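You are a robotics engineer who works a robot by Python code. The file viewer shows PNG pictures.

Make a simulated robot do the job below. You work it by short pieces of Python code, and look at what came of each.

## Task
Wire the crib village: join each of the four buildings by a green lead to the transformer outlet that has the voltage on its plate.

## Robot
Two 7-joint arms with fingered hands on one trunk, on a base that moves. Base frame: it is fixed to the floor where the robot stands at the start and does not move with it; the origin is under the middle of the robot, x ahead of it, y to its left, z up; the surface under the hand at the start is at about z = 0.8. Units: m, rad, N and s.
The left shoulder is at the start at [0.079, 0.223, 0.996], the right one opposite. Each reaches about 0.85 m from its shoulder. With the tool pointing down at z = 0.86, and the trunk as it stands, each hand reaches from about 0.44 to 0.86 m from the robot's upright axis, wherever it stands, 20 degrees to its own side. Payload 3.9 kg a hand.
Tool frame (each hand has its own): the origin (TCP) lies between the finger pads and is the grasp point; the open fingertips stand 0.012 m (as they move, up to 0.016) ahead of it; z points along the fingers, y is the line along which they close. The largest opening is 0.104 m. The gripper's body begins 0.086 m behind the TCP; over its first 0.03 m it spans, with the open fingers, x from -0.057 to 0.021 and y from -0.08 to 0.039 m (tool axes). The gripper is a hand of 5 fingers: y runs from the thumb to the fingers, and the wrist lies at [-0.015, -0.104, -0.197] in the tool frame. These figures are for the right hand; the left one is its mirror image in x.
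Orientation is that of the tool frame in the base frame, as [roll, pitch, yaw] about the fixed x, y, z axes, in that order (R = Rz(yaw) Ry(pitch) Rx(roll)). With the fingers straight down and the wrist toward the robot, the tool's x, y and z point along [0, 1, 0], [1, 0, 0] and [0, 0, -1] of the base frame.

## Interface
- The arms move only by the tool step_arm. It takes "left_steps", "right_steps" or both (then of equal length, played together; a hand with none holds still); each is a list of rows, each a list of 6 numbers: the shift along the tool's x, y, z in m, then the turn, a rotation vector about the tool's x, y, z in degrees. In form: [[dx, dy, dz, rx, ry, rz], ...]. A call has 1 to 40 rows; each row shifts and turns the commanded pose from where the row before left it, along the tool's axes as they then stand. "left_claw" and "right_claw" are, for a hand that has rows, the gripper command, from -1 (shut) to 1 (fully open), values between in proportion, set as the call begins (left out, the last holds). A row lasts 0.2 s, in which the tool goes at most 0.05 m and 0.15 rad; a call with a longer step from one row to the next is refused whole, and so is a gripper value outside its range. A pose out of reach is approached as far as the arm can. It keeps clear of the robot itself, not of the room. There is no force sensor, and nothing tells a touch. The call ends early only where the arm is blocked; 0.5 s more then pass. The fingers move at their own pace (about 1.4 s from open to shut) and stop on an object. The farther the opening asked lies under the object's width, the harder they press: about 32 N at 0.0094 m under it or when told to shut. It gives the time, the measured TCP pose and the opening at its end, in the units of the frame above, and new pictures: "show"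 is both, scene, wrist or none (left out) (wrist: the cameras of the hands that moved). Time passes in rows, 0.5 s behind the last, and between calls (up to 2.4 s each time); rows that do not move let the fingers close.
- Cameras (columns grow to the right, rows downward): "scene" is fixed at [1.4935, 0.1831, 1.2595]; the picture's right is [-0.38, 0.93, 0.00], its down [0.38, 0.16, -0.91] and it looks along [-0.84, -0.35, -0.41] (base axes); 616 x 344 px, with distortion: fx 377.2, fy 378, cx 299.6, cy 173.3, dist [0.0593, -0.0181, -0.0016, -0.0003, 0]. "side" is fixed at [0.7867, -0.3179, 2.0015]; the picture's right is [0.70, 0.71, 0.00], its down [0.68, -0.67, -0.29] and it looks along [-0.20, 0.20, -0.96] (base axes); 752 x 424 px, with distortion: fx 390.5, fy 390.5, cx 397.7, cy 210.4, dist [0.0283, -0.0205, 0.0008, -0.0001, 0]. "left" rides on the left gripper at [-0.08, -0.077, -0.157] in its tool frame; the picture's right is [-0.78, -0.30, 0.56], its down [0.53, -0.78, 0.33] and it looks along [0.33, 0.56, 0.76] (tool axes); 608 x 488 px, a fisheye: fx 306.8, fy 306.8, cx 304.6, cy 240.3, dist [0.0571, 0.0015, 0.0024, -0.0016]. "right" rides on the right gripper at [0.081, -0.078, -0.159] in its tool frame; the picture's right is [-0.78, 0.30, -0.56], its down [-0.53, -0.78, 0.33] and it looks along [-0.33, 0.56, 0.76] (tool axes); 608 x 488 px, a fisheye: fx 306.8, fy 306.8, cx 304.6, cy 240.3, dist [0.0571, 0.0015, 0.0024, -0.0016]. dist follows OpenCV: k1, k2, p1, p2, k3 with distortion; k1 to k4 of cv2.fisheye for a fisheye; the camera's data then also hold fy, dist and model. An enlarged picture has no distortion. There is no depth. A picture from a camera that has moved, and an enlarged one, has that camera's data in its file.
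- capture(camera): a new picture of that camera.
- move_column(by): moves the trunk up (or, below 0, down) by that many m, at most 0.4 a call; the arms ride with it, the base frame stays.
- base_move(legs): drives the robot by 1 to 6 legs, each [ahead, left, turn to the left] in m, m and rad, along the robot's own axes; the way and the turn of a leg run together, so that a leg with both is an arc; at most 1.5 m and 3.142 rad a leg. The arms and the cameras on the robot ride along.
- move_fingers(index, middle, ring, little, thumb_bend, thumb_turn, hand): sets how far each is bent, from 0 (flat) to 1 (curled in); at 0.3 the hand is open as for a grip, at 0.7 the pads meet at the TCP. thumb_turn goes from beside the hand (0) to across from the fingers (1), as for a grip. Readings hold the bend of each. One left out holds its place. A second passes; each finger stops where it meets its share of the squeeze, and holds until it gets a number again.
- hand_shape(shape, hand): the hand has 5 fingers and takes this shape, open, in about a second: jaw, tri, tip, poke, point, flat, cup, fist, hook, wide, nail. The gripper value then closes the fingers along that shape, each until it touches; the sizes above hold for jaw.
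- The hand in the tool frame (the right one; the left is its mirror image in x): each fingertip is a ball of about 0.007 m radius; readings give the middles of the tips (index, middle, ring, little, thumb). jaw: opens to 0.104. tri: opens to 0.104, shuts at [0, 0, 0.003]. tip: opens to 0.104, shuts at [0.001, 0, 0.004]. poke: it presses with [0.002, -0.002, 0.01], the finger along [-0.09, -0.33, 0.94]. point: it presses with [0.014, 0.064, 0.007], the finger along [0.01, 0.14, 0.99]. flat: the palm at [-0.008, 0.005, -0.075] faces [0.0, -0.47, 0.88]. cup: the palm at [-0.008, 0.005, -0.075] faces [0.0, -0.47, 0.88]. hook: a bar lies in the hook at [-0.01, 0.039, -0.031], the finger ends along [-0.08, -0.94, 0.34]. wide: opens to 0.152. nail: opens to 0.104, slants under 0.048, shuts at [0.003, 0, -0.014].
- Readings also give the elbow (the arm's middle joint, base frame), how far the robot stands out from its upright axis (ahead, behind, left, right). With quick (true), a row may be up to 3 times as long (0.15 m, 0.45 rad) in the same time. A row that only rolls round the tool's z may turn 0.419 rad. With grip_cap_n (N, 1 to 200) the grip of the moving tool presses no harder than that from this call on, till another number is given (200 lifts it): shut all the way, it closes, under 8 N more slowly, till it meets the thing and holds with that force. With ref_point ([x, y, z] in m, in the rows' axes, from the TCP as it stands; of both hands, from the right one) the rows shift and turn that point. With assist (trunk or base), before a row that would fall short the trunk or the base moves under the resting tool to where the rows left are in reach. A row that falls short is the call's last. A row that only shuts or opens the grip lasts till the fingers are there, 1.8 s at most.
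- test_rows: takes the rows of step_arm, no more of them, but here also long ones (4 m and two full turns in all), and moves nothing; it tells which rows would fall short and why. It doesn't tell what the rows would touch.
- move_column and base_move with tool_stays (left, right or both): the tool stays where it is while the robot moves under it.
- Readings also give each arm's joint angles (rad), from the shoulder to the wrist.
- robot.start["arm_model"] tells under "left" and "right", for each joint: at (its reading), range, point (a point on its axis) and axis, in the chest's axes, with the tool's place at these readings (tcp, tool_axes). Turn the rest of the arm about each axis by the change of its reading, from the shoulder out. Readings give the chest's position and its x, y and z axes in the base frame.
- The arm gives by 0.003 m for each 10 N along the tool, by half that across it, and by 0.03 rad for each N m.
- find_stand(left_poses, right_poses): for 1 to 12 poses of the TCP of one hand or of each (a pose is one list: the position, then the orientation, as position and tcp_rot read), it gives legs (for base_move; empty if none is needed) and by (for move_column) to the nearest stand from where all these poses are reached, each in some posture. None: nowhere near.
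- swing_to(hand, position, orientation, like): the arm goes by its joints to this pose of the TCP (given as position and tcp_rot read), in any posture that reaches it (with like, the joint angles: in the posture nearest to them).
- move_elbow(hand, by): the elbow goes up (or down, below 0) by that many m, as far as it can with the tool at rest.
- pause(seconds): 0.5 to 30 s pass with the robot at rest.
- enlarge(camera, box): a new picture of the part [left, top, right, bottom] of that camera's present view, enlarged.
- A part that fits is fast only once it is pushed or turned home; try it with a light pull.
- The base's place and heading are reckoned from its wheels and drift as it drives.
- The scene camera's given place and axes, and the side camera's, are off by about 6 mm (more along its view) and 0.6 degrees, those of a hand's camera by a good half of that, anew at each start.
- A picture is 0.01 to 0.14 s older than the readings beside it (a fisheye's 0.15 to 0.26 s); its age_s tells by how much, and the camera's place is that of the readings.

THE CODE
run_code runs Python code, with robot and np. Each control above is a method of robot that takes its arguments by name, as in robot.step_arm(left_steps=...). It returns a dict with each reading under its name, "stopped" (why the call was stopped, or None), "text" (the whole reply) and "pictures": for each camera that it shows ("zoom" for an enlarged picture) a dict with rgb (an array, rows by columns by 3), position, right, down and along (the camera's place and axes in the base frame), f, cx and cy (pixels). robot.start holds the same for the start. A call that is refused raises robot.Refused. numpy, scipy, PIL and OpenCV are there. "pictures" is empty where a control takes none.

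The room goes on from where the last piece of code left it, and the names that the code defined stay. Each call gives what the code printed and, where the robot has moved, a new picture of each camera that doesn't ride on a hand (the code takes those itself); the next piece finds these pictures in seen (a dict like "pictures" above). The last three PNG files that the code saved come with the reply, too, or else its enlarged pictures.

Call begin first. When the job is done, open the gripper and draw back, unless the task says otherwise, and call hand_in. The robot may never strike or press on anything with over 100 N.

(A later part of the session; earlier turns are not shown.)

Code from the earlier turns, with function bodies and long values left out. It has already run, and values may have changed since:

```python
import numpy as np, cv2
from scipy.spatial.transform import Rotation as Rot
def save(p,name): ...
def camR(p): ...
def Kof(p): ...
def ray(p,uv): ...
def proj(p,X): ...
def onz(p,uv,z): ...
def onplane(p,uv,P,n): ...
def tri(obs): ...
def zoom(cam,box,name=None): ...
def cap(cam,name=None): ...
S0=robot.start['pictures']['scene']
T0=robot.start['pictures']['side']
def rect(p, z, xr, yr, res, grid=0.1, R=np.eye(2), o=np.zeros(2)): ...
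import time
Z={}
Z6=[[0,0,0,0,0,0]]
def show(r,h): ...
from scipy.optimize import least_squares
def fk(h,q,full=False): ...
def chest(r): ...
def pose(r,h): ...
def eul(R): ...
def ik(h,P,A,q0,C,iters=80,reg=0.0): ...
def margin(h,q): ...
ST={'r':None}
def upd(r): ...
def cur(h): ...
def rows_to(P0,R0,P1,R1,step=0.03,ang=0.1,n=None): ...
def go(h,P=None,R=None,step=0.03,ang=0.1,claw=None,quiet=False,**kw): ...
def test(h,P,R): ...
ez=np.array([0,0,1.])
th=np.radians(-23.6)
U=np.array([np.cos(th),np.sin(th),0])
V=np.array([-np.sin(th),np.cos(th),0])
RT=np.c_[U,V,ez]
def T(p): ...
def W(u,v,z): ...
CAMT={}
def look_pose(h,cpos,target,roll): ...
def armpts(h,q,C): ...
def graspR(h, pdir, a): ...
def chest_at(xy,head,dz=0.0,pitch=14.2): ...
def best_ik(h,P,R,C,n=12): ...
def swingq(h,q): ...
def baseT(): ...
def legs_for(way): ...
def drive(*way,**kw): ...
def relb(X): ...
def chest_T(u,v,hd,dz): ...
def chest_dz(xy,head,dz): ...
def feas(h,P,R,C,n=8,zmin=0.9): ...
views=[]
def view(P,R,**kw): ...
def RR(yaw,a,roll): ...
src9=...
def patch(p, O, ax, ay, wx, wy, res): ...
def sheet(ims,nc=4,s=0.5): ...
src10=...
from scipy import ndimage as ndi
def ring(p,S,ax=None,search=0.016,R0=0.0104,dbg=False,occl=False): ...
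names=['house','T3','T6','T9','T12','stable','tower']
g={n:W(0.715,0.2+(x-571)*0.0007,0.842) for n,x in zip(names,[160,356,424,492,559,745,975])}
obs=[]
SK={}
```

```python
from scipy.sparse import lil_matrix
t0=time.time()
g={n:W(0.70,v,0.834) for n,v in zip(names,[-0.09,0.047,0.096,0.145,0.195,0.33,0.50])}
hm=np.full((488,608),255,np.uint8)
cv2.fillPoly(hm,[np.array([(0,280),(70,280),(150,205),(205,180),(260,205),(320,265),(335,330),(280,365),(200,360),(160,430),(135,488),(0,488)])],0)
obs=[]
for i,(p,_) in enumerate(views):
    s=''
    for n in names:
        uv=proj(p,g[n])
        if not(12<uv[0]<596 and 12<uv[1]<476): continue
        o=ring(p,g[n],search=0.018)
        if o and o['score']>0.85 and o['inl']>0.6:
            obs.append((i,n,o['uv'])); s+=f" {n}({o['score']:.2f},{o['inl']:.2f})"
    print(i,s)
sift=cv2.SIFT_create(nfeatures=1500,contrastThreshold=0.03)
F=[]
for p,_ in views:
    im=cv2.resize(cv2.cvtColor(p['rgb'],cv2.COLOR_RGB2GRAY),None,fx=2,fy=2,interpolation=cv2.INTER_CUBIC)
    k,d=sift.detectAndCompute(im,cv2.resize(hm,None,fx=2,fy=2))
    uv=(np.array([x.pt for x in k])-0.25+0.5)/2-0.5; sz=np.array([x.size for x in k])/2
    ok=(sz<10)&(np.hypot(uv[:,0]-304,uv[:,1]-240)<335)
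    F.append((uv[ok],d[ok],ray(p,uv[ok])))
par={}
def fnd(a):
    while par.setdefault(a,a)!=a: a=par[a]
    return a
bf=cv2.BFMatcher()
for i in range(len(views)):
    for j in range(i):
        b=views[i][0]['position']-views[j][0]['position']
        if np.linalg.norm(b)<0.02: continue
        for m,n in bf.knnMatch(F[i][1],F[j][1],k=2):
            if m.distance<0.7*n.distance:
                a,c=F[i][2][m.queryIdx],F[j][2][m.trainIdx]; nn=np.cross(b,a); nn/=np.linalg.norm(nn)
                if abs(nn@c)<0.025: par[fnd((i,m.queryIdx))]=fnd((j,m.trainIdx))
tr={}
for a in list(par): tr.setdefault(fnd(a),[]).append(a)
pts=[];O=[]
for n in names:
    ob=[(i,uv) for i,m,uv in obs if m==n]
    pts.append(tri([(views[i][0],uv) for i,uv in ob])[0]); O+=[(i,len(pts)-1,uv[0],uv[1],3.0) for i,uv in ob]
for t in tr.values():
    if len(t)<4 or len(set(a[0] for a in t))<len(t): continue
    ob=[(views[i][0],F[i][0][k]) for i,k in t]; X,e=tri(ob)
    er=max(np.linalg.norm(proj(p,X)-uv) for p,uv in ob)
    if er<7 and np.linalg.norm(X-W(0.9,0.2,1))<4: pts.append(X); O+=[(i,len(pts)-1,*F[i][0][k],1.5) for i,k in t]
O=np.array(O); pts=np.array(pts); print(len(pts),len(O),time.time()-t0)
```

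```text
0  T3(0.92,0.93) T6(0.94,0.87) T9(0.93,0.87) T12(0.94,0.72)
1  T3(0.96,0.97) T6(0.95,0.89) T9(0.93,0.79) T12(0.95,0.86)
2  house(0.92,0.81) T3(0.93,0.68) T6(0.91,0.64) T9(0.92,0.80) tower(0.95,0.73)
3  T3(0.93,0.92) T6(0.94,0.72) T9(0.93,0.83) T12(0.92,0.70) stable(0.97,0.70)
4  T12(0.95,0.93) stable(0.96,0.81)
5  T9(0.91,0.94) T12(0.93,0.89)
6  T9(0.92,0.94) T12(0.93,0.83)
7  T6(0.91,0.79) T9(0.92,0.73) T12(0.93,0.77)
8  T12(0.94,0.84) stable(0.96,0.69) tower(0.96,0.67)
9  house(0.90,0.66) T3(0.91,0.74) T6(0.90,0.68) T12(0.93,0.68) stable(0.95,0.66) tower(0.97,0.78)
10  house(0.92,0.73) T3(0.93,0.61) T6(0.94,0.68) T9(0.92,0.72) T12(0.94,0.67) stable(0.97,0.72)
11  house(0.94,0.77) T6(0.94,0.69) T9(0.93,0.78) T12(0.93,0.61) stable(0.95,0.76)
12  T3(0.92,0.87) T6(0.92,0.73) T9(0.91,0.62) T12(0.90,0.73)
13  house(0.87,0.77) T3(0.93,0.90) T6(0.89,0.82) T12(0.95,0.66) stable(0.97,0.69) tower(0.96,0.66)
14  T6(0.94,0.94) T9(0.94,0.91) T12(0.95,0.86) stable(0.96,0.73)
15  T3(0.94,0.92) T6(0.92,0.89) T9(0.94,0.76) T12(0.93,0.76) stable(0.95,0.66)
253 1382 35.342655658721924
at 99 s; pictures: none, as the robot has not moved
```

```python
src11=r'''
FL=dict(f=306.8,cx=304.6,cy=240.3,k=[0.0571,0.0015,0.0024,-0.0016])
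def fish(c):
    r=np.hypot(c[:,0],c[:,1]); t=np.arctan2(r,c[:,2]); k=FL['k']
    s=t*(1+k[0]*t**2+k[1]*t**4+k[2]*t**6+k[3]*t**8)/np.maximum(r,1e-12)
    return np.c_[FL['f']*c[:,0]*s+FL['cx'],FL['f']*c[:,1]*s+FL['cy']]
'''
open('util.py','a').write(src11); exec(src11)
nv=len(views)
# nominal mount: mean over views
Rn=Rot.from_matrix([v[1][1].T@camR(v[0]) for v in views]).mean().as_matrix(); tn=np.mean([v[1][1].T@(v[0]['position']-v[1][0]) for v in views],0)
print(tn,Rn)
Pm=[];Rm=[]
for p,(P_,R_) in views:
    R2=Rot.from_matrix(camR(p)).as_matrix()@Rn.T; P2=p['position']-R2@tn
    Pm.append((P_+P2)/2); Rm.append(Rot.from_matrix([R_,R2]).mean().as_matrix())
Pm=np.array(Pm);Rm=np.array(Rm)
vi=O[:,0].astype(int); pi=O[:,1].astype(int)
def unpack(x):
    t=tn+x[:3]; Rc=Rn@Rot.from_rotvec(x[3:6]).as_matrix()
    d=x[6:6+6*nv].reshape(nv,6); Rt=Rot.from_rotvec(d[:,3:]).as_matrix()@Rm; Pt=Pm+d[:,:3]
    return t,Rc,Pt+Rt@t,Rt@Rc,x[6+6*nv:].reshape(-1,3),d
def res(x):
    t,Rc,cp,cR,X,d=unpack(x)
    c=np.einsum('nij,ni->nj',cR[vi],X[pi]-cp[vi])
    return np.r_[((fish(c)-O[:,2:4])*O[:,4:5]).ravel(),(d/[.001,.001,.001,.002,.002,.002]).ravel(),x[:3]/0.004,x[3:6]/0.008]
x0=np.r_[np.zeros(6+6*nv),pts.ravel()]
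def solve(x,iters=15):
    for it in range(iters):
        r0=res(x); nO=len(O); J=np.zeros((len(r0),len(x)))
        for k in range(6):
            dx=np.zeros_like(x); dx[k]=1e-6; J[:,k]=(res(x+dx)-r0)/1e-6
            dx=np.zeros_like(x); dx[6+k:6+6*nv:6]=1e-6; dr=(res(x+dx)-r0)/1e-6
            J[np.arange(2*nO),6+6*np.repeat(vi,2)+k]=dr[:2*nO]
            J[2*nO+6*np.arange(nv)+k,6+6*np.arange(nv)+k]=dr[2*nO+6*np.arange(nv)+k]
        for k in range(3):
            dx=np.zeros_like(x); dx[6+6*nv+k::3]=1e-6; dr=(res(x+dx)-r0)/1e-6
            J[np.arange(2*nO),6+6*nv+3*np.repeat(pi,2)+k]=dr[:2*nO]
        w=np.ones(len(r0)); e=np.linalg.norm(r0[:2*nO].reshape(-1,2),axis=1); w[:2*nO]=np.repeat(1/(1+(e/(1.5 if it>3 else 6))**2),2)
        H=J.T@(J*w[:,None]); x=x-np.linalg.solve(H+np.eye(len(x))*1,J.T@(w*r0))
    return x,H,e
x,H,e=solve(x0)
t,Rc,cp,cR,X,d=unpack(x); sd=np.sqrt(np.diag(np.linalg.inv(H+np.eye(len(x)))))
print('mount dt mm',x[:3]*1000,'+-',sd[:3]*1000,'dr deg',np.degrees(x[3:6]),'+-',np.degrees(sd[3:6]))
print('pix err median',np.median(e/O[:,4]),'ring',np.median((e/O[:,4])[pi<7]))
print('pose resid',d.std(0)*1000)
for i,n in enumerate(names): print(n,T(X[i]),sd[6+6*nv+3*i:][:3]*1000)
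```

```text
[-0.0812 -0.0772 -0.1569] [[-0.7764  0.5343  0.3343]
 [-0.2959 -0.7773  0.5551]
 [ 0.5565  0.3321  0.7616]]
mount dt mm [-5.9505 -7.0055 -6.1212] +- [1.0332 0.8594 1.1949] dr deg [-0.1845 -0.0763  0.1454] +- [0.1068 0.0899 0.0812]
pix err median 0.2254374328540998 ring 0.09782766282457134
pose resid [0.669  0.7081 0.51   2.5205 1.1059 5.0983]
house [ 0.7078 -0.1081  0.8323] [2.1221 1.1615 1.4537]
T3 [0.7035 0.0367 0.8323] [1.2694 0.9876 1.2624]
T6 [0.702  0.0866 0.8323] [1.1558 0.9575 1.2328]
T9 [0.7003 0.1365 0.8322] [1.0868 0.9404 1.2219]
T12 [0.6991 0.1864 0.8323] [1.0428 0.9226 1.2174]
stable [0.6945 0.3312 0.8322] [1.1616 1.0597 1.2791]
tower [0.689  0.5108 0.8322] [1.3772 1.6749 1.4513]
at 99 s; pictures: none, as the robot has not moved
```

```python
tB,RB=t.copy(),Rc.copy(); XB=X.copy(); cpB,cRB=cp.copy(),cR.copy()
print(d[:,:3]*1000); print(np.degrees(d[:,3:]))
def toolcam(p,t,Rc):
    q=dict(p); q['position']=t; q['right'],q['down'],q['along']=Rc.T; return q
ims=[];FT=[]
for claw,box in [(-0.75,[240,230,370,360]),(0.6,[220,200,420,420])]:
    r=upd(robot.step_arm(left_steps=Z6,left_claw=claw))
    z=zoom('left',box); im=z['rgb'].copy(); ft=np.array(r['left_fingertips']); FT.append((z,ft))
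    for (tt,RR_,col) in [(tn,Rn,(255,0,0)),(tB,RB,(0,0,255))]:
        q=toolcam(z,tt,RR_)
        for f_ in ft[[0,4]]:
            uv=proj(q,f_); dist=(f_-tt)@RR_[:,2]
            cv2.circle(im,tuple(np.round(uv).astype(int)),int(0.007*z['f']/dist),col,1,cv2.LINE_AA)
    ims.append(im); print(ft[[0,4]],z['f'],z['cx'],z['cy'])
save(np.hstack(ims),'a.png')
```

```text
[[ 0.6645 -0.0622 -0.2535]
 [ 0.9165  0.0172  0.6001]
 [ 0.4214  1.7969  0.3019]
 [-0.474   0.1763  0.4   ]
 [-0.1069 -0.2968 -0.1899]
 [-0.4264 -0.859  -0.3478]
 [-0.9696  0.1548  0.6286]
 [-0.2483  0.6775 -0.7191]
 [ 0.4906  0.098   0.7535]
 [ 0.1259 -0.8752 -0.0794]
 [ 0.8748 -0.4756  0.3483]
 [ 0.3984 -0.4036  0.1576]
 [-1.7003  0.2526 -0.4086]
 [-0.0917  0.5146 -0.4219]
 [ 0.374   0.5643  0.3416]
 [-0.249  -1.28   -1.1114]]
[[-0.1143 -0.     -0.042 ]
 [ 0.0104 -0.0036 -0.1177]
 [ 0.2854 -0.0093 -0.4797]
 [-0.0087  0.0492 -0.14  ]
 [-0.0855  0.0565 -0.0029]
 [-0.0674 -0.0413 -0.0038]
 [-0.0413  0.0399  0.0104]
 [ 0.05   -0.0454 -0.0323]
 [ 0.0163  0.01    0.0679]
 [ 0.1034  0.0273  0.0323]
 [ 0.0931  0.0536 -0.0439]
 [ 0.1186  0.0936 -0.114 ]
 [-0.4236 -0.0872  1.0245]
 [ 0.0033 -0.0231  0.0155]
 [-0.0503  0.0319 -0.1664]
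 [ 0.0851 -0.1778  0.026 ]]
[[-0.0013  0.0135  0.0039]
 [ 0.0006 -0.0142  0.0034]] 1356.8 301.7 46.8
[[ 0.0001  0.0487  0.0034]
 [-0.0004 -0.0499  0.0031]] 745.7 258.0 102.4
at 101 s; pictures: scene, side, a.png
```

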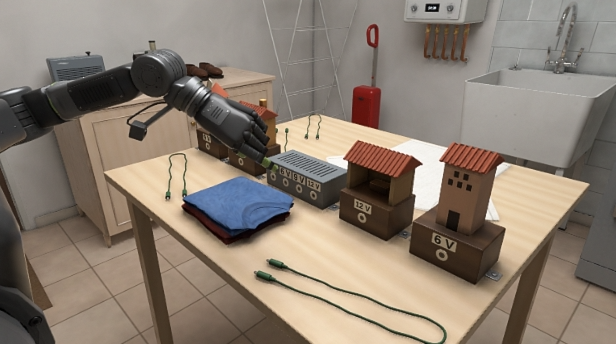

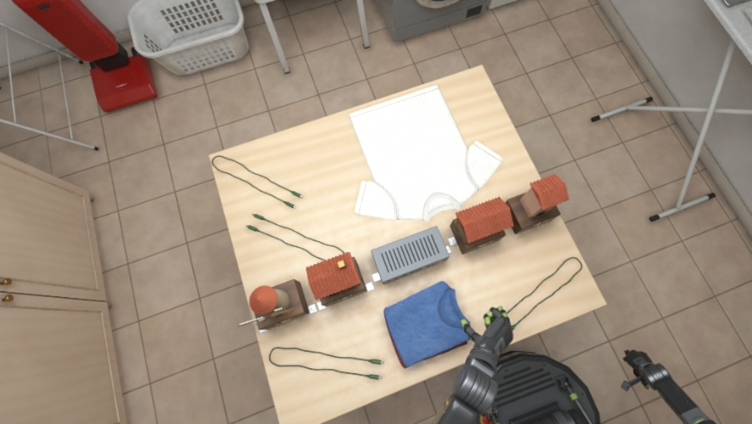

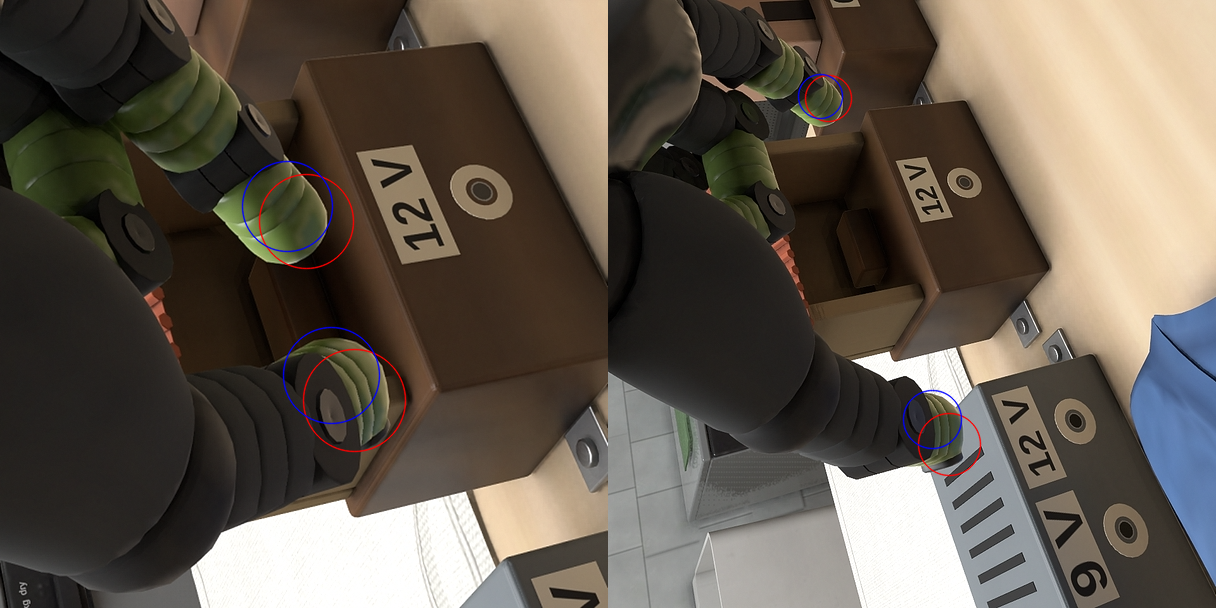

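```python
sig=np.tile([.0007,.0007,.0007,.0015,.0015,.0015],(nv,1)); sig[12]*=20; sig[2]*=4
def res(x):
    t,Rc,cp,cR,X,d=unpack(x)
    c=np.einsum('nij,ni->nj',cR[vi],X[pi]-cp[vi])
    return np.r_[((fish(c)-O[:,2:4])*O[:,4:5]*2).ravel(),(d/sig).ravel(),x[:3]/0.004,x[3:6]/0.008]
x,H,e=solve(x,10)
t,Rc,cp,cR,X,d=unpack(x); sd=np.sqrt(np.diag(np.linalg.inv(H+np.eye(len(x)))))
print('mount dt mm',x[:3]*1000,'+-',sd[:3]*1000,'dr deg',np.degrees(x[3:6]),'+-',np.degrees(sd[3:6]))
print(np.c_[d[:,:3]*1000,np.degrees(d[:,3:])].round(2))
for i,n in enumerate(names): print(n,T(X[i]),sd[6+6*nv+3*i:][:3]*1000)
tB,RB=t.copy(),Rc.copy(); XB=X.copy(); cpB,cRB=cp.copy(),cR.copy()
ims=[]
for z,ft in FT:
    im=z['rgb'].copy(); q=toolcam(z,tB,RB)
    for f_ in ft[[0,4]]:
        uv=proj(q,f_); dist=(f_-tB)@RB[:,2]
        cv2.circle(im,tuple(np.round(uv).astype(int)),int(0.007*z['f']/dist),(0,0,255),1,cv2.LINE_AA)
    ims.append(im)
save(np.hstack(ims),'a.png')
```

```text
mount dt mm [-5.8523 -7.2321 -5.3272] +- [0.7528 0.6225 0.928 ] dr deg [-0.0053  0.0479  0.0851] +- [0.084 0.067 0.062]
[[ 0.41  0.14 -0.27 -0.09 -0.    0.  ]
 [ 0.75  0.38  0.48  0.02  0.   -0.06]
 [ 0.11  2.34  0.12  0.27  0.   -0.48]
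 [-0.54 -0.03  0.36 -0.08  0.01 -0.09]
 [ 0.21 -0.38 -0.19 -0.08  0.06  0.04]
 [-0.47 -0.53 -0.33  0.01 -0.03 -0.02]
 [-1.07  0.36  0.58  0.01 -0.01  0.11]
 [-0.31  0.78 -0.46 -0.01 -0.03 -0.08]
 [ 0.59 -0.03  0.92  0.01  0.03  0.09]
 [ 0.04 -0.73  0.02  0.04  0.04  0.02]
 [ 0.72 -0.29  0.33  0.    0.03 -0.02]
 [ 0.16 -0.03 -0.08  0.07  0.08 -0.04]
 [-0.78  0.1  -0.42 -0.44 -0.04  1.28]
 [-0.1   0.8  -0.45  0.01 -0.03  0.06]
 [ 0.13  0.57  0.21 -0.09  0.01 -0.07]
 [-0.5  -1.14 -1.13  0.12 -0.18  0.07]]
house [ 0.7078 -0.1071  0.8307] [1.3445 0.8847 1.084 ]
T3 [0.7036 0.0374 0.8308] [0.9087 0.7317 0.9867]
T6 [0.7022 0.0873 0.8308] [0.838  0.7004 0.9645]
T9 [0.7007 0.1371 0.8308] [0.7888 0.6796 0.952 ]
T12 [0.6995 0.187  0.8309] [0.7599 0.6657 0.946 ]
stable [0.6951 0.3317 0.8309] [0.8095 0.739  0.9654]
tower [0.6896 0.5113 0.8308] [0.9236 1.0694 1.0387]
at 101 s; pictures: a.png
```

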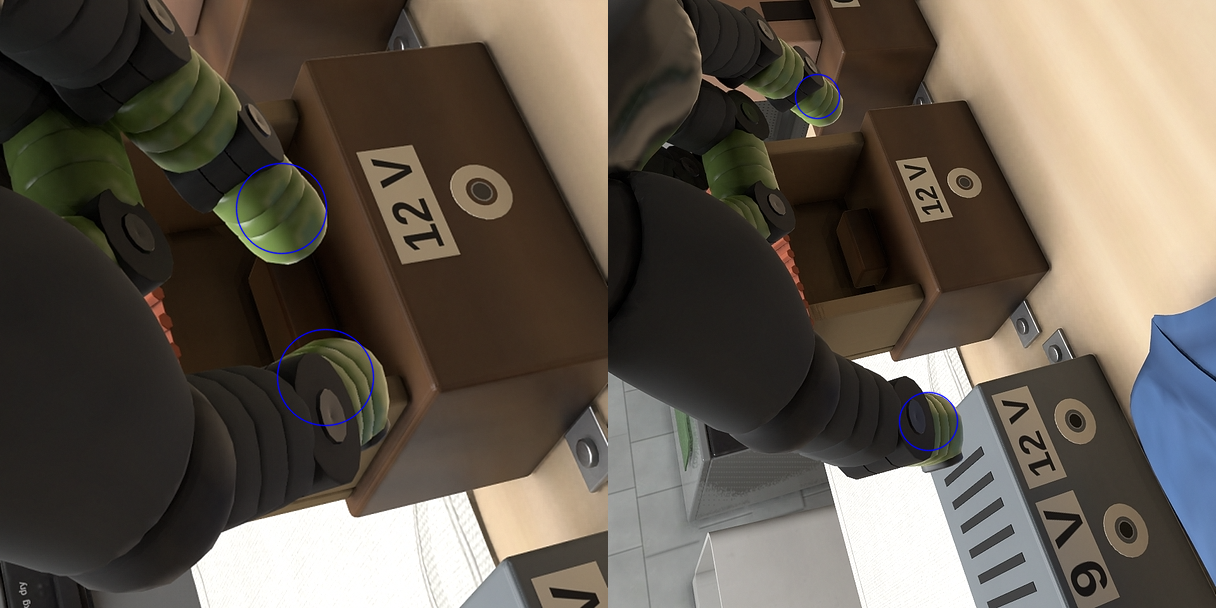

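```python
src12=r'''
SV=dict(mill=-0.40,house=-0.22,T3=-0.075,T6=-0.025,T9=0.025,T12=0.075,stable=0.22,tower=0.40)
U0,V0,ZS=0.715,0.135,0.8308
RT0=Rot.from_euler('z',np.radians(-23.6)).as_matrix()
def setframe(theta,off):
    global th,RT,U,V,OFF
    th=theta; RT=Rot.from_euler('z',th).as_matrix(); U,V=RT[:,0].copy(),RT[:,1].copy(); OFF=np.array(off,float)
def T(p): return (np.array(p)-OFF)@RT
def W(u,v=None,z=None):
    return (np.array(u,float) if v is None else np.array([u,v,z],float))@RT.T+OFF
def D(u,v,z=0):
    d=RT@np.array([u,v,z],float); return d/np.linalg.norm(d)
def sock(n): return W(U0,V0+SV[n],ZS)
def setcam(p,pos,R):
    q=dict(p); q['position']=np.array(pos); q['right'],q['down'],q['along']=np.array(R).T; return q
def toolcam(p): return setcam(p,tB,RB)
def fixl(p,PR=None):
    # left camera picture with the calibrated mount; pose = mean of the picture's and the last reading
    R2=Rot.from_matrix(camR(p)).as_matrix()@Rn.T; P2=p['position']-R2@tn
    P_,R_=cur('left') if PR is None else PR
    Pt=(P_+P2)/2; Rt=Rot.from_matrix([R_,R2]).mean().as_matrix()
    q=setcam(p,Pt+Rt@tB,Rt@RB); q['tool']=(Pt,Rt); return q
FIX={}
def fixs(p,cam):
    pos,R=FIX[cam]; return setcam(p,W(pos),RT@R)
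'''
open('util.py','a').write(src12); exec(src12)
A=np.array([[U0,V0+SV[n]] for n in names]); B=XB[:7,:2]
dv=np.polyfit(A[:,1],B,1)[0]; theta=np.arctan2(dv[1],dv[0])-np.pi/2; print('scale',np.linalg.norm(dv),np.degrees(theta))
setframe(theta,np.zeros(3)); setframe(theta,np.r_[(B-A@RT[:2,:2].T)[1:6].mean(0),0])
print(OFF,(T(XB[:7])-np.c_[A,np.full(7,ZS)])*1000, baseT())
VW=[setcam(v[0],cpB[i],cRB[i]) for i,v in enumerate(views)]
for cam,p in [('scene',S0),('side',T0)]: FIX[cam]=(RT0.T@p['position'],RT0.T@Rot.from_matrix(camR(p)).as_matrix())
ims=[patch(VW[i],W(0.95,0.345,0.807),V,U,0.1,0.1,0.0003) for i in [3,4,7,8,9,0]]
save(sheet(ims,3,1),'a.png')
save(sheet([patch(VW[i],W(U0,V0+0.15,ZS),V,-ez,0.3,0.1,0.0003) for i in [3,4,9]],1,1),'b.png')
```

```text
scale 0.9978261503044822 -21.917138811203973
[-0.026  -0.0364  0.    ] [[-0.0852  0.6811 -0.0525]
 [-0.1127  0.2768 -0.0464]
 [-0.0279  0.1583  0.0238]
 [-0.0652  0.0241  0.0279]
 [ 0.1765 -0.0935  0.1093]
 [ 0.0293 -0.3656  0.0852]
 [-0.1482 -0.6866  0.0194]] [  1.382    0.417  178.5065]
at 101 s; pictures: a.png, b.png
```

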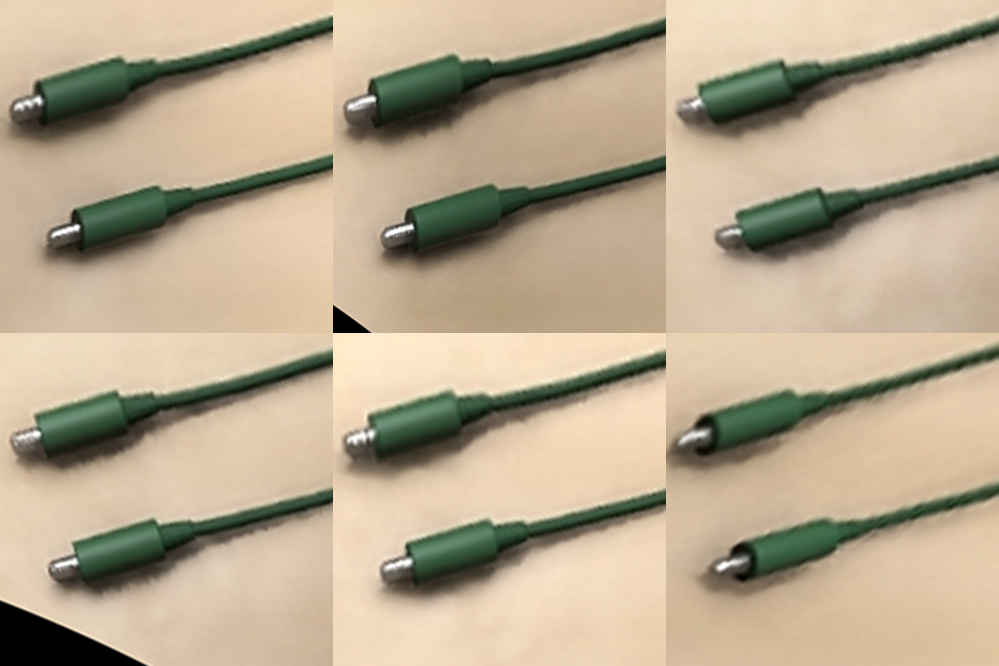

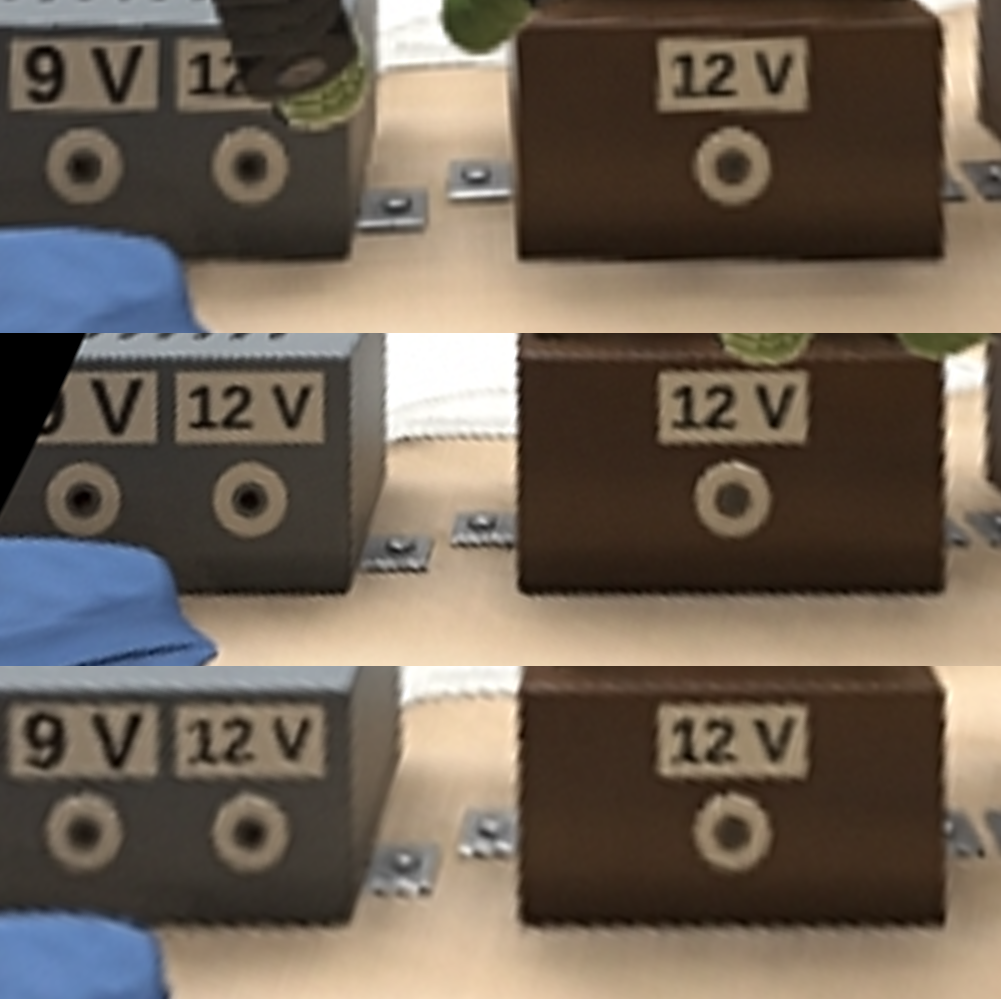

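```python
src13=r'''
from scipy.spatial import ConvexHull
PL=dict(L=0.026,R=0.007,pin=0.010,pr=0.003)
def green(rgb):
    a=cv2.GaussianBlur(rgb.astype(np.float32),(0,0),0.7); R_,G_,B_=a[...,0],a[...,1],a[...,2]
    m=np.minimum((G_-R_)/(G_+12),np.minimum((B_-R_)/(G_+12)+0.22,(G_-B_)/(G_+12)+0.1))
    return m
def perp(d):
    a=np.cross(d,[0.3,0.1,0.95]); a/=np.linalg.norm(a); return a,np.cross(d,a)
def circ(c,d,r,n=48):
    a,b=perp(d); t=np.linspace(0,2*np.pi,n,endpoint=False); return c+r*(np.outer(np.cos(t),a)+np.outer(np.sin(t),b))
def outline(p,c,d,L,R,n=14):
    # 3D silhouette points of a cylinder and which way is outward (3D)
    o=np.array(p['position']); w=o-c; wp=w-d*(w@d); dist=np.linalg.norm(wp); e1=wp/dist; e2=np.cross(d,e1); al=np.arccos(min(1,R/dist))
    P=[];N=[]
    for sg in (1,-1):
        nn=np.cos(al)*e1+sg*np.sin(al)*e2
        for s in np.linspace(-L/2+0.0015,L/2-0.0015,n): P.append(c+s*d+R*nn); N.append(nn)
    for sg in (1,-1):
        near=sg*(w@d)>L/2
        for t in np.linspace(-1.15,1.15,8):
            nn=(-1 if near else 1)*np.cos(t)*e1+np.sin(t)*e2
            P.append(c+sg*(L/2-0.0003)*d+(R-0.0003)*nn); N.append(nn+sg*d)
    return np.array(P),np.array(N)
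def fitplug(pics,c,d,z=None,dims=False,rng_=(0.003,0.002,0.001,0.0007),prior=None,thr=0.14):
    L,R=PL['L'],PL['R']; c=np.array(c,float); d=np.array(d,float); d/=np.linalg.norm(d)
    G=[(green(p['rgb']),cv2.GaussianBlur(p['rgb'].astype(np.float32),(0,0),0.7)) for p in pics]
    for rg in rng_:
        M=[]
        for p,(g,a) in zip(pics,G):
            P,N=outline(p,c,d,L,R); uv=proj(p,P)
            hull=cv2.convexHull(proj(p,np.r_[circ(c+d*L/2,d,R),circ(c-d*L/2,d,R)]).astype(np.float32))[:,0]
            sc=np.linalg.norm(proj(p,c+np.array(p['right'])*0.001)-proj(p,c))/0.001
            ed=np.roll(hull,-1,0)-hull; el=np.linalg.norm(ed,axis=1); nn=np.c_[ed[:,1],-ed[:,0]]/np.maximum(el,1e-9)[:,None]
            nn*=np.sign(((hull-hull.mean(0))*nn).sum(1))[:,None]
            n2=nn[np.argmax(np.einsum('ijk,jk->ij',uv[:,None]-hull[None],nn),1)]
            w=max(rg*sc,2.0); ts=np.linspace(-w,w,41); S=uv[:,None]+ts[None,:,None]*n2[:,None]
            pr=ndi.map_coordinates(g,[S[...,1],S[...,0]],order=1,cval=1)
            col=np.stack([ndi.map_coordinates(a[...,k],[S[...,1],S[...,0]],order=1) for k in range(3)],-1)
            gr=np.linalg.norm(np.gradient(col,axis=1),axis=2)
            idx=[];tg=[]
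            for i in range(len(P)):
                cr=np.where((pr[i,:-1]>=thr)&(pr[i,1:]<thr))[0]
                if len(cr)==0: continue
                k=cr[np.argmin(abs(ts[cr]))]; tt=ts[k]+(ts[1]-ts[0])*(pr[i,k]-thr)/(pr[i,k]-pr[i,k+1])
                near=np.abs(ts-tt)<2.0; ww=(gr[i]*near)**2
                if ww.sum()>0: tt=(ww*ts).sum()/ww.sum()
                idx.append(i); tg.append(uv[i]+tt*n2[i])
            M.append((np.array(idx,int),np.array(tg).reshape(-1,2),n2[idx],sc))
        a_,b_=perp(d)
        def un(x):
            dd=d+x[3]*a_+x[4]*b_; return c+x[:3]*1e-3,dd/np.linalg.norm(dd),L+x[5]*1e-3,R+x[6]*1e-3
        def f(x):
            cc,dd,LL,RR_=un(x); r=[]
            for p,(idx,tg,n2,sc) in zip(pics,M):
                if len(idx): r.append(((proj(p,outline(p,cc,dd,LL,RR_)[0][idx]).reshape(-1,2)-tg)*n2).sum(1)/max(0.5,sc*0.00015))
            return np.concatenate(r)
        def fp(x):
            cc,dd,LL,RR_=un(x); r=[x[:3]*0.02,x[3:5]*0.3]
            if z is not None: r.append([(cc[2]-z)/0.0001,dd[2]/0.003])
            if not dims: r.append(x[5:]*100)
            if prior is not None: r.append(prior(cc,dd))
            return np.concatenate(r)
        def ff(x):
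            r=f(x); return np.r_[np.sign(r)*np.sqrt(2*np.log1p(r*r/2)),fp(x)]
        s=least_squares(ff,np.zeros(7),x_scale=[1,1,1,0.05,0.05,1,1]); r=f(s.x); c,d,L,R=un(s.x)
    sd=np.sqrt(np.diag(np.linalg.pinv(s.jac.T@s.jac)))
    return dict(c=c,d=d,L=L,R=R,n=[len(m[0]) for m in M],med=np.median(abs(r)),sd=sd,M=M)
def drawplug(p,c,d,im=None,col=(255,0,255),M=None,axis=0.0):
    im=p['rgb'].copy() if im is None else im; L,R=PL['L'],PL['R']
    def poly(X,cl=True,hull=False):
        uv=proj(p,X).astype(np.float32)
        if hull: uv=cv2.convexHull(uv)[:,0]
        cv2.polylines(im,[np.round(uv*8).astype(np.int32)],cl,col,1,cv2.LINE_AA,3)
    poly(np.r_[circ(c+d*L/2,d,R),circ(c-d*L/2,d,R)],hull=True)
    s1=L/2+PL['pin']; pr=PL['pr']
    poly(np.vstack([circ(c+d*L/2,d,pr)]+[circ(c+d*(s1-pr+pr*np.sin(t)),d,pr*np.cos(t)) for t in np.linspace(0,1.57,5)]),hull=True)
    if axis: poly(np.array([c-d*0.03,c+d*axis]),False)
    if M is not None:
        for q in M[1]: cv2.circle(im,tuple(np.round(q).astype(int)),1,(255,255,0),-1)
    return im
def crop(p,X,size,out=400):
    # pinhole view aimed at X, upright, resampled from picture p
    o=np.array(p['position']); z=X-o; dist=np.linalg.norm(z); z/=dist
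    x=np.cross(z,ez); x=x/np.linalg.norm(x) if np.linalg.norm(x)>0.1 else np.array(p['right'])-z*(z@p['right']); x/=np.linalg.norm(x); y=np.cross(z,x)
    q=dict(position=o,right=x,down=y,along=z,f=out*dist/size,cx=(out-1)/2,cy=(out-1)/2)
    gx,gy=np.meshgrid(np.arange(out),np.arange(out))
    uv=proj(p,o+ray(q,np.c_[gx.ravel(),gy.ravel()])).reshape(out,out,2).astype(np.float32)
    q['rgb']=cv2.remap(p['rgb'],uv[...,0],uv[...,1],cv2.INTER_CUBIC); return q
'''
open('util.py','a').write(src13); exec(src13)
ims=[]
for c0 in [W(0.924,0.319,0.81),W(0.964,0.331,0.81)]:
    pics=[VW[i] for i in [3,4,7,8,9,0]]
    o=fitplug(pics,c0,D(0.27,-0.96),dims=True,rng_=(0.004,0.002,0.001,0.001))
    print(T(o['c']),o['d']@RT,o['L'],o['R'],o['n'],o['med'],o['sd'])
    for p in pics[:4]: ims.append(drawplug(crop(p,o['c'],0.06,300),o['c'],o['d']))
save(sheet(ims,4,1),'a.png')
```

```text
Traceback (most recent call last):
  File "code36", line 96, in <module>
    o=fitplug(pics,c0,D(0.27,-0.96),dims=True,rng_=(0.004,0.002,0.001,0.001))
ValueError: need at least one array to concatenate
at 101 s; pictures: none, as the robot has not moved
```

```python
c0=W(0.924,0.319,0.81); p=VW[4]; uv=proj(p,c0); print(uv, c0)
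i,j=int(uv[1]),int(uv[0]); print(p['rgb'][i-8:i+9:2,j]); print(green(p['rgb'])[i-8:i+9:2,j])
save(drawplug(crop(p,c0,0.08,400),c0,D(0.27,-0.96)),'a.png')
```

```text
[495.6766 260.033 ] [ 0.9503 -0.0854  0.81  ]
[[ 68 101  77]
 [ 76 111  85]
 [ 75 112  85]
 [ 68 106  76]
 [ 65  94  63]
 [152 156 126]
 [217 201 173]
 [217 194 167]
 [220 197 169]]
[ 0.2908  0.2857  0.2957  0.2794  0.1903  0.0304 -0.069  -0.1064 -0.1121]
at 101 s; pictures: a.png
```

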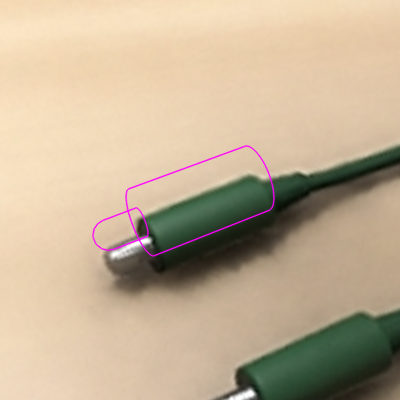

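```python
ims=[]
for c0 in [W(0.926,0.320,0.807),W(0.965,0.331,0.807)]:
    pics=[VW[i] for i in [3,4,7,8,9,0]]
    o=fitplug(pics,c0,D(0.27,-0.96),rng_=(0.003,0.002))
    print(T(o['c']),o['d']@RT,o['L'],o['R'],o['n'],o['med'],o['sd'])
    o=fitplug(pics,o['c'],o['d'],dims=True,rng_=(0.002,0.001))
    print(T(o['c']),o['d']@RT,o['L'],o['R'],o['n'],o['med'],o['sd'])
    for p in pics[:4]: ims.append(drawplug(crop(p,o['c'],0.06,300),o['c'],o['d']))
save(sheet(ims,4,1),'a.png')
```

```text
[0.9264 0.3196 0.8116] [ 0.1695 -0.9668 -0.1912] 0.025998061248603835 0.006998830932129437 [21, 19, 21, 21, 21, 14] 0.6059018636860002 [0.2253 0.1298 0.3563 0.0096 0.023  0.01   0.01  ]
[0.9286 0.3202 0.8128] [ 0.2722 -0.9617 -0.0331] 0.026192559772410466 0.005275232231618352 [22, 20, 20, 23, 22, 36] 0.29637246038623866 [0.134  0.1156 0.2524 0.0093 0.0255 0.1904 0.0831]
[0.966  0.3312 0.8052] [ 0.25   -0.9656 -0.0708] 0.025999665462910264 0.006994470378179597 [16, 16, 21, 21, 21, 15] 0.306881474798966 [0.1418 0.0985 0.2708 0.0078 0.028  0.01   0.01  ]
[0.9661 0.3311 0.8056] [ 0.2751 -0.9612 -0.0199] 0.026050796487499663 0.006916873089792208 [16, 16, 23, 21, 21, 17] 0.26302113148649275 [0.5697 0.1151 0.5118 0.0076 0.0272 0.2426 0.6793]
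at 101 s; pictures: a.png
```

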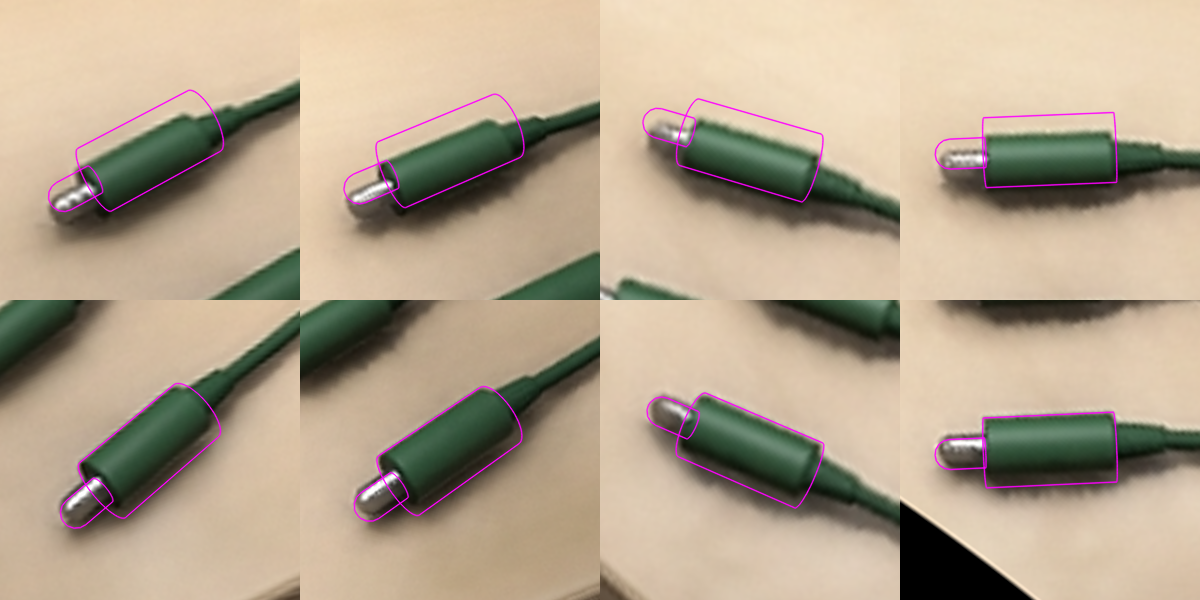

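```python
PL['R']=0.0058
ims=[]
for c0 in [W(0.9262,0.320,0.8075),W(0.9655,0.331,0.8075)]:
    pics=[VW[i] for i in [3,4,7,8,9,0]]
    o=fitplug(pics,c0,D(0.27,-0.96),dims=True,rng_=(0.003,0.002,0.001),thr=0.1)
    print(T(o['c']),o['d']@RT,o['L'],o['R'],o['n'],o['med'],o['sd'])
    for p in pics[:4]: ims.append(drawplug(crop(p,o['c'],0.06,300),o['c'],o['d']))
save(sheet(ims,4,1),'a.png')
# table height from features on the table plane
Xt=T(XB[7:]); m=(Xt[:,2]<0.83)&(Xt[:,2]>0.78)&(Xt[:,0]<1.0)&(Xt[:,0]>0.6)&(abs(Xt[:,1]-0.13)<0.5); print(Xt[m].round(4))
```

```text
[0.9282 0.32   0.8099] [ 0.2627 -0.9646 -0.025 ] 0.02613322197104657 0.004602381104363786 [41, 38, 40, 39, 41, 40] 0.6487840885881335 [0.1485 0.0926 0.2233 0.0101 0.0292 0.1572 0.036 ]
[0.9654 0.331  0.8081] [ 0.2717 -0.9624  0.0021] 0.026390464858877506 0.005101316139796194 [37, 36, 40, 39, 41, 35] 0.5558443573388218 [0.1005 0.0823 0.2159 0.0057 0.0253 0.1563 0.0335]
[[0.956  0.3539 0.8044]
 [0.7135 0.6037 0.8094]
 [0.8728 0.6159 0.8022]
 [0.9665 0.3217 0.8096]
 [0.8054 0.2198 0.8294]
 [0.9197 0.3324 0.8117]
 [0.9039 0.2249 0.8299]
 [0.9688 0.311  0.8062]
 [0.7137 0.411  0.8076]
 [0.7184 0.5267 0.8253]
 [0.7111 0.2422 0.8064]
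 [0.9165 0.3445 0.808 ]
 [0.8843 0.6049 0.8107]
 [0.9684 0.3121 0.8037]
 [0.9653 0.3179 0.8074]
 [0.7109 0.2951 0.8052]
 [0.9693 0.3132 0.8033]
 [0.9326 0.3007 0.8057]
 [0.9201 0.333  0.8101]
 [0.8218 0.221  0.8093]
 [0.9607 0.3488 0.8107]
 [0.838  0.6206 0.8077]
 [0.9718 0.3127 0.8011]
 [0.8837 0.6139 0.8042]
 [0.9527 0.1893 0.8156]
 [0.8731 0.6148 0.8038]
 [0.955  0.3547 0.8082]
 [0.7122 0.2877 0.8058]
 [0.9467 0.2077 0.8241]
 [0.9722 0.3201 0.8057]
 [0.9276 0.3318 0.8068]
 [0.9463 0.2081 0.8236]
 [0.8416 0.5863 0.8014]
 [0.9132 0.2143 0.8291]
 [0.9607 0.3488 0.8107]]
at 101 s; pictures: a.png
```

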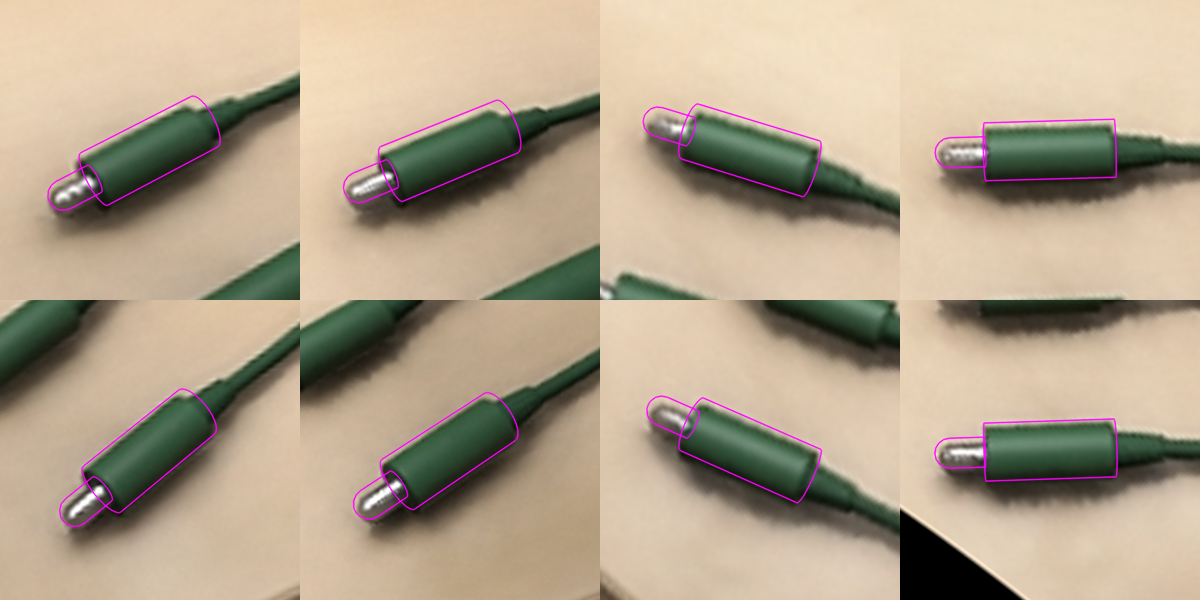

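```python
PL['R']=0.0056
Sx=seen['scene']
# turn the hand so the scene camera looks along the tool x axis, roughly
r=go('left',W(0.88,0.30,0.98),RR(55,25,0),claw=-0.5)
P_,R_=cur('left'); q=fixs(cap('scene'),'scene'); uv=proj(q,P_-R_[:,2]*0.04)
z=fixs(zoom('scene',[uv[0]-70,uv[1]-55,uv[0]+70,uv[1]+55]),'scene')
print('view dir in tool',R_.T@(P_-z['position'])/np.linalg.norm(P_-z['position']),r['left_fingertips'])
im=patch(z,P_-R_[:,2]*0.03,R_[:,1],R_[:,2],0.2,0.14,0.00025)
for k in range(-10,11):
    cv2.line(im,(400+k*40,0),(400+k*40,12),(255,0,0),1); cv2.line(im,(0,400+k*40),(12,400+k*40),(255,0,0),1)
cv2.drawMarker(im,(400,400),(255,0,0),cv2.MARKER_CROSS,20)
save(im,'a.png'); save(z,'b.png')
```

```text
left at [ 0.9028 -0.0884  0.9792] err [ 0.4288 -1.8006 -0.8   ] ang [ 0.03 -0.21 -0.07] w 0.0234 q [1.55, 0.679, -1.15, 2.101, 0.908, -1.667, 0.515]
view dir in tool [0.651  0.1038 0.7519] [[0.0, 0.0199, 0.0035], [0.0087, -0.0037, -0.0468], [0.0252, -0.0075, -0.0557], [0.036, -0.0081, -0.0618], [-0.0006, -0.0212, 0.0028]]
at 104 s; pictures: scene, side, a.png, b.png
```

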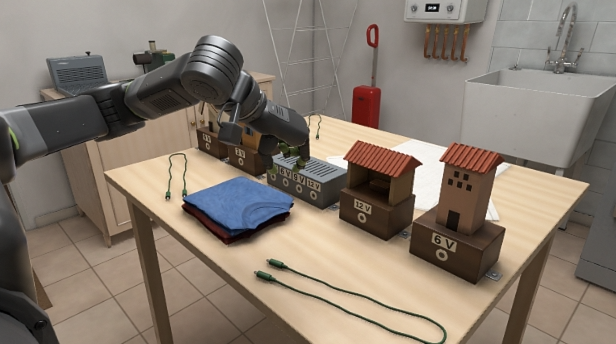

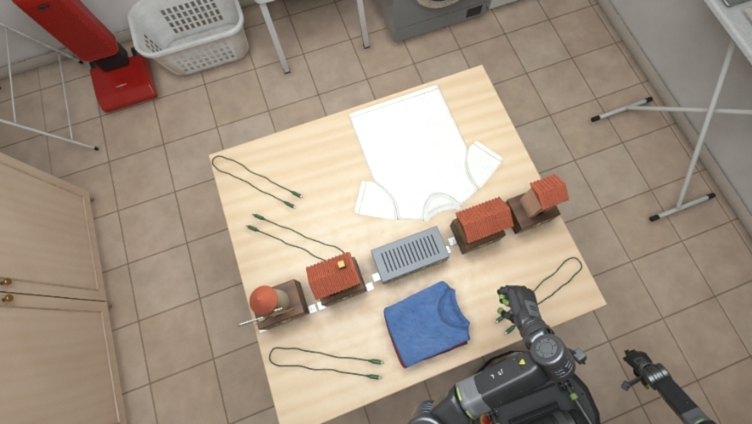

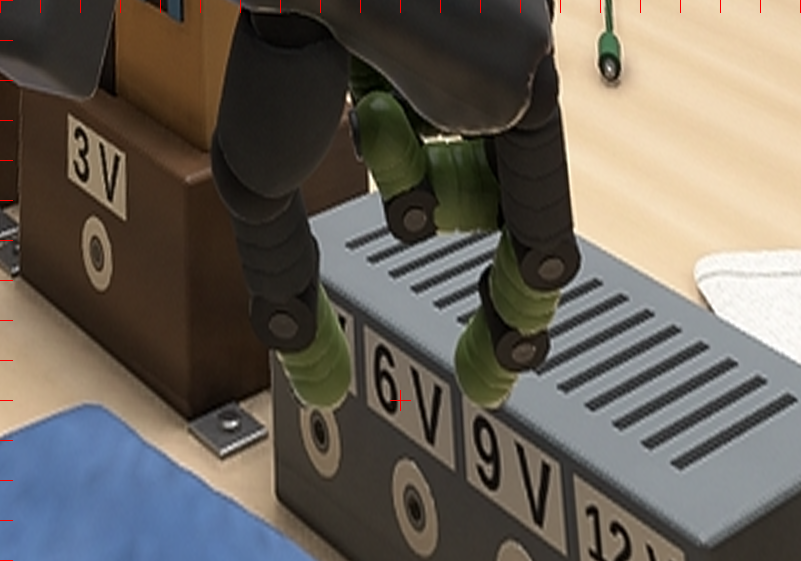

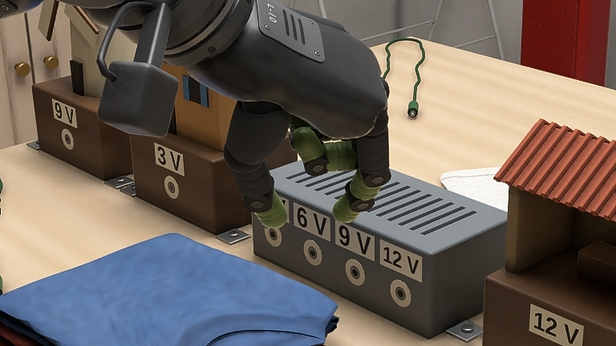

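```python
r=go('left',W(0.93,0.30,1.10),RR(55,25,0))
zs=[zoom('scene',b) for b in [[180,115,290,177],[245,145,355,207],[330,185,470,265]]]
ob=[]
for n in SV:
    for z in zs+[Z['sA']]:
        q=fixs(z,'scene'); uv=proj(q,sock(n))
        if not(25<uv[0]<590 and 25<uv[1]<320): continue
        o=ring(q,sock(n),search=0.024)
        if o and o['score']>0.8 and o['inl']>0.7: ob.append((z,T(sock(n)),o['uv'])); print(n,round(o['score'],2),round(o['inl'],2),o['r'])
pics=[VW[i] for i in [3,4,7,8,9,0]]
DP=[fitplug(pics,c0,D(0.27,-0.96),z=0.808,rng_=(0.002,0.001),thr=0.1) for c0 in [W(0.9262,0.320,0.808),W(0.9655,0.331,0.808)]]
for o in DP: print(T(o['c']),o['d']@RT)
for o,uv in zip(DP,[(216,90.5),(141.5,162)]): ob.append((Z['s2'],T(o['c']+o['d']*0.023),np.array(uv)))
pos0,R0_=RT0.T@S0['position'],RT0.T@Rot.from_matrix(camR(S0)).as_matrix()
def f(x):
    r=[(proj(setcam(z,pos0+x[:3],Rot.from_rotvec(x[3:]).as_matrix()@R0_),X)-uv)/(0.5 if k<len(ob)-2 else 3) for k,(z,X,uv) in enumerate(ob)]
    return np.r_[np.concatenate(r),x[:3]/0.01,x[3:]/0.012]
s=least_squares(f,np.zeros(6),x_scale=0.01); print(s.x[:3]*1000,np.degrees(s.x[3:]),s.fun.round(1))
FIX['scene']=(pos0+s.x[:3],Rot.from_rotvec(s.x[3:]).as_matrix()@R0_)
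q=fixs(Z['s2'],'scene'); im=q['rgb'].copy()
for o in DP: drawplug(q,o['c'],o['d'],im)
save(im,'a.png')
```

```text
left at [ 0.9495 -0.1058  1.1011] err [ 0.7425 -0.5373  1.1   ] ang [-0.09 -0.01 -0.12] w 0.0234 q [1.943, 0.674, -1.168, 2.087, 1.278, -1.772, 0.588]
mill 0.91 0.98 0.010933573889778949
house 0.91 1.0 0.01089931424131296
house 0.9 0.99 0.010974708726317605
T3 0.88 1.0 0.010903238277199188
T3 0.87 0.98 0.01095666241220066
T6 0.88 1.0 0.010910628398812568
T6 0.87 0.98 0.010949513528832753
T9 0.87 1.0 0.010917202323276061
T9 0.86 0.99 0.010983017934480031
T12 0.87 1.0 0.010905056590521765
T12 0.87 0.99 0.010949520495897109
stable 0.88 1.0 0.010946547940504281
tower 0.86 1.0 0.010970461912606679
[0.9269 0.3197 0.8081] [ 0.243 -0.97   0.   ]
[0.9656 0.3309 0.8078] [ 0.276  -0.9612 -0.    ]
[-7.6844  3.2148  0.2143] [-0.1728 -1.0448  0.337 ] [-0.1  0.  -0.1  0.1  0.1  0.   0.  -0.4 -0.   0.2 -0.  -0.3  0.1  0.4 -0.  -0.2  0.1  0.4 -0.  -0.2  0.   0.4 -0.1 -0.2  0.   0.2  0.5 -1.  -0.1  0.  -0.8
  0.3  0.  -0.3 -1.5  0.5]
at 106 s; pictures: scene, side, a.png
```

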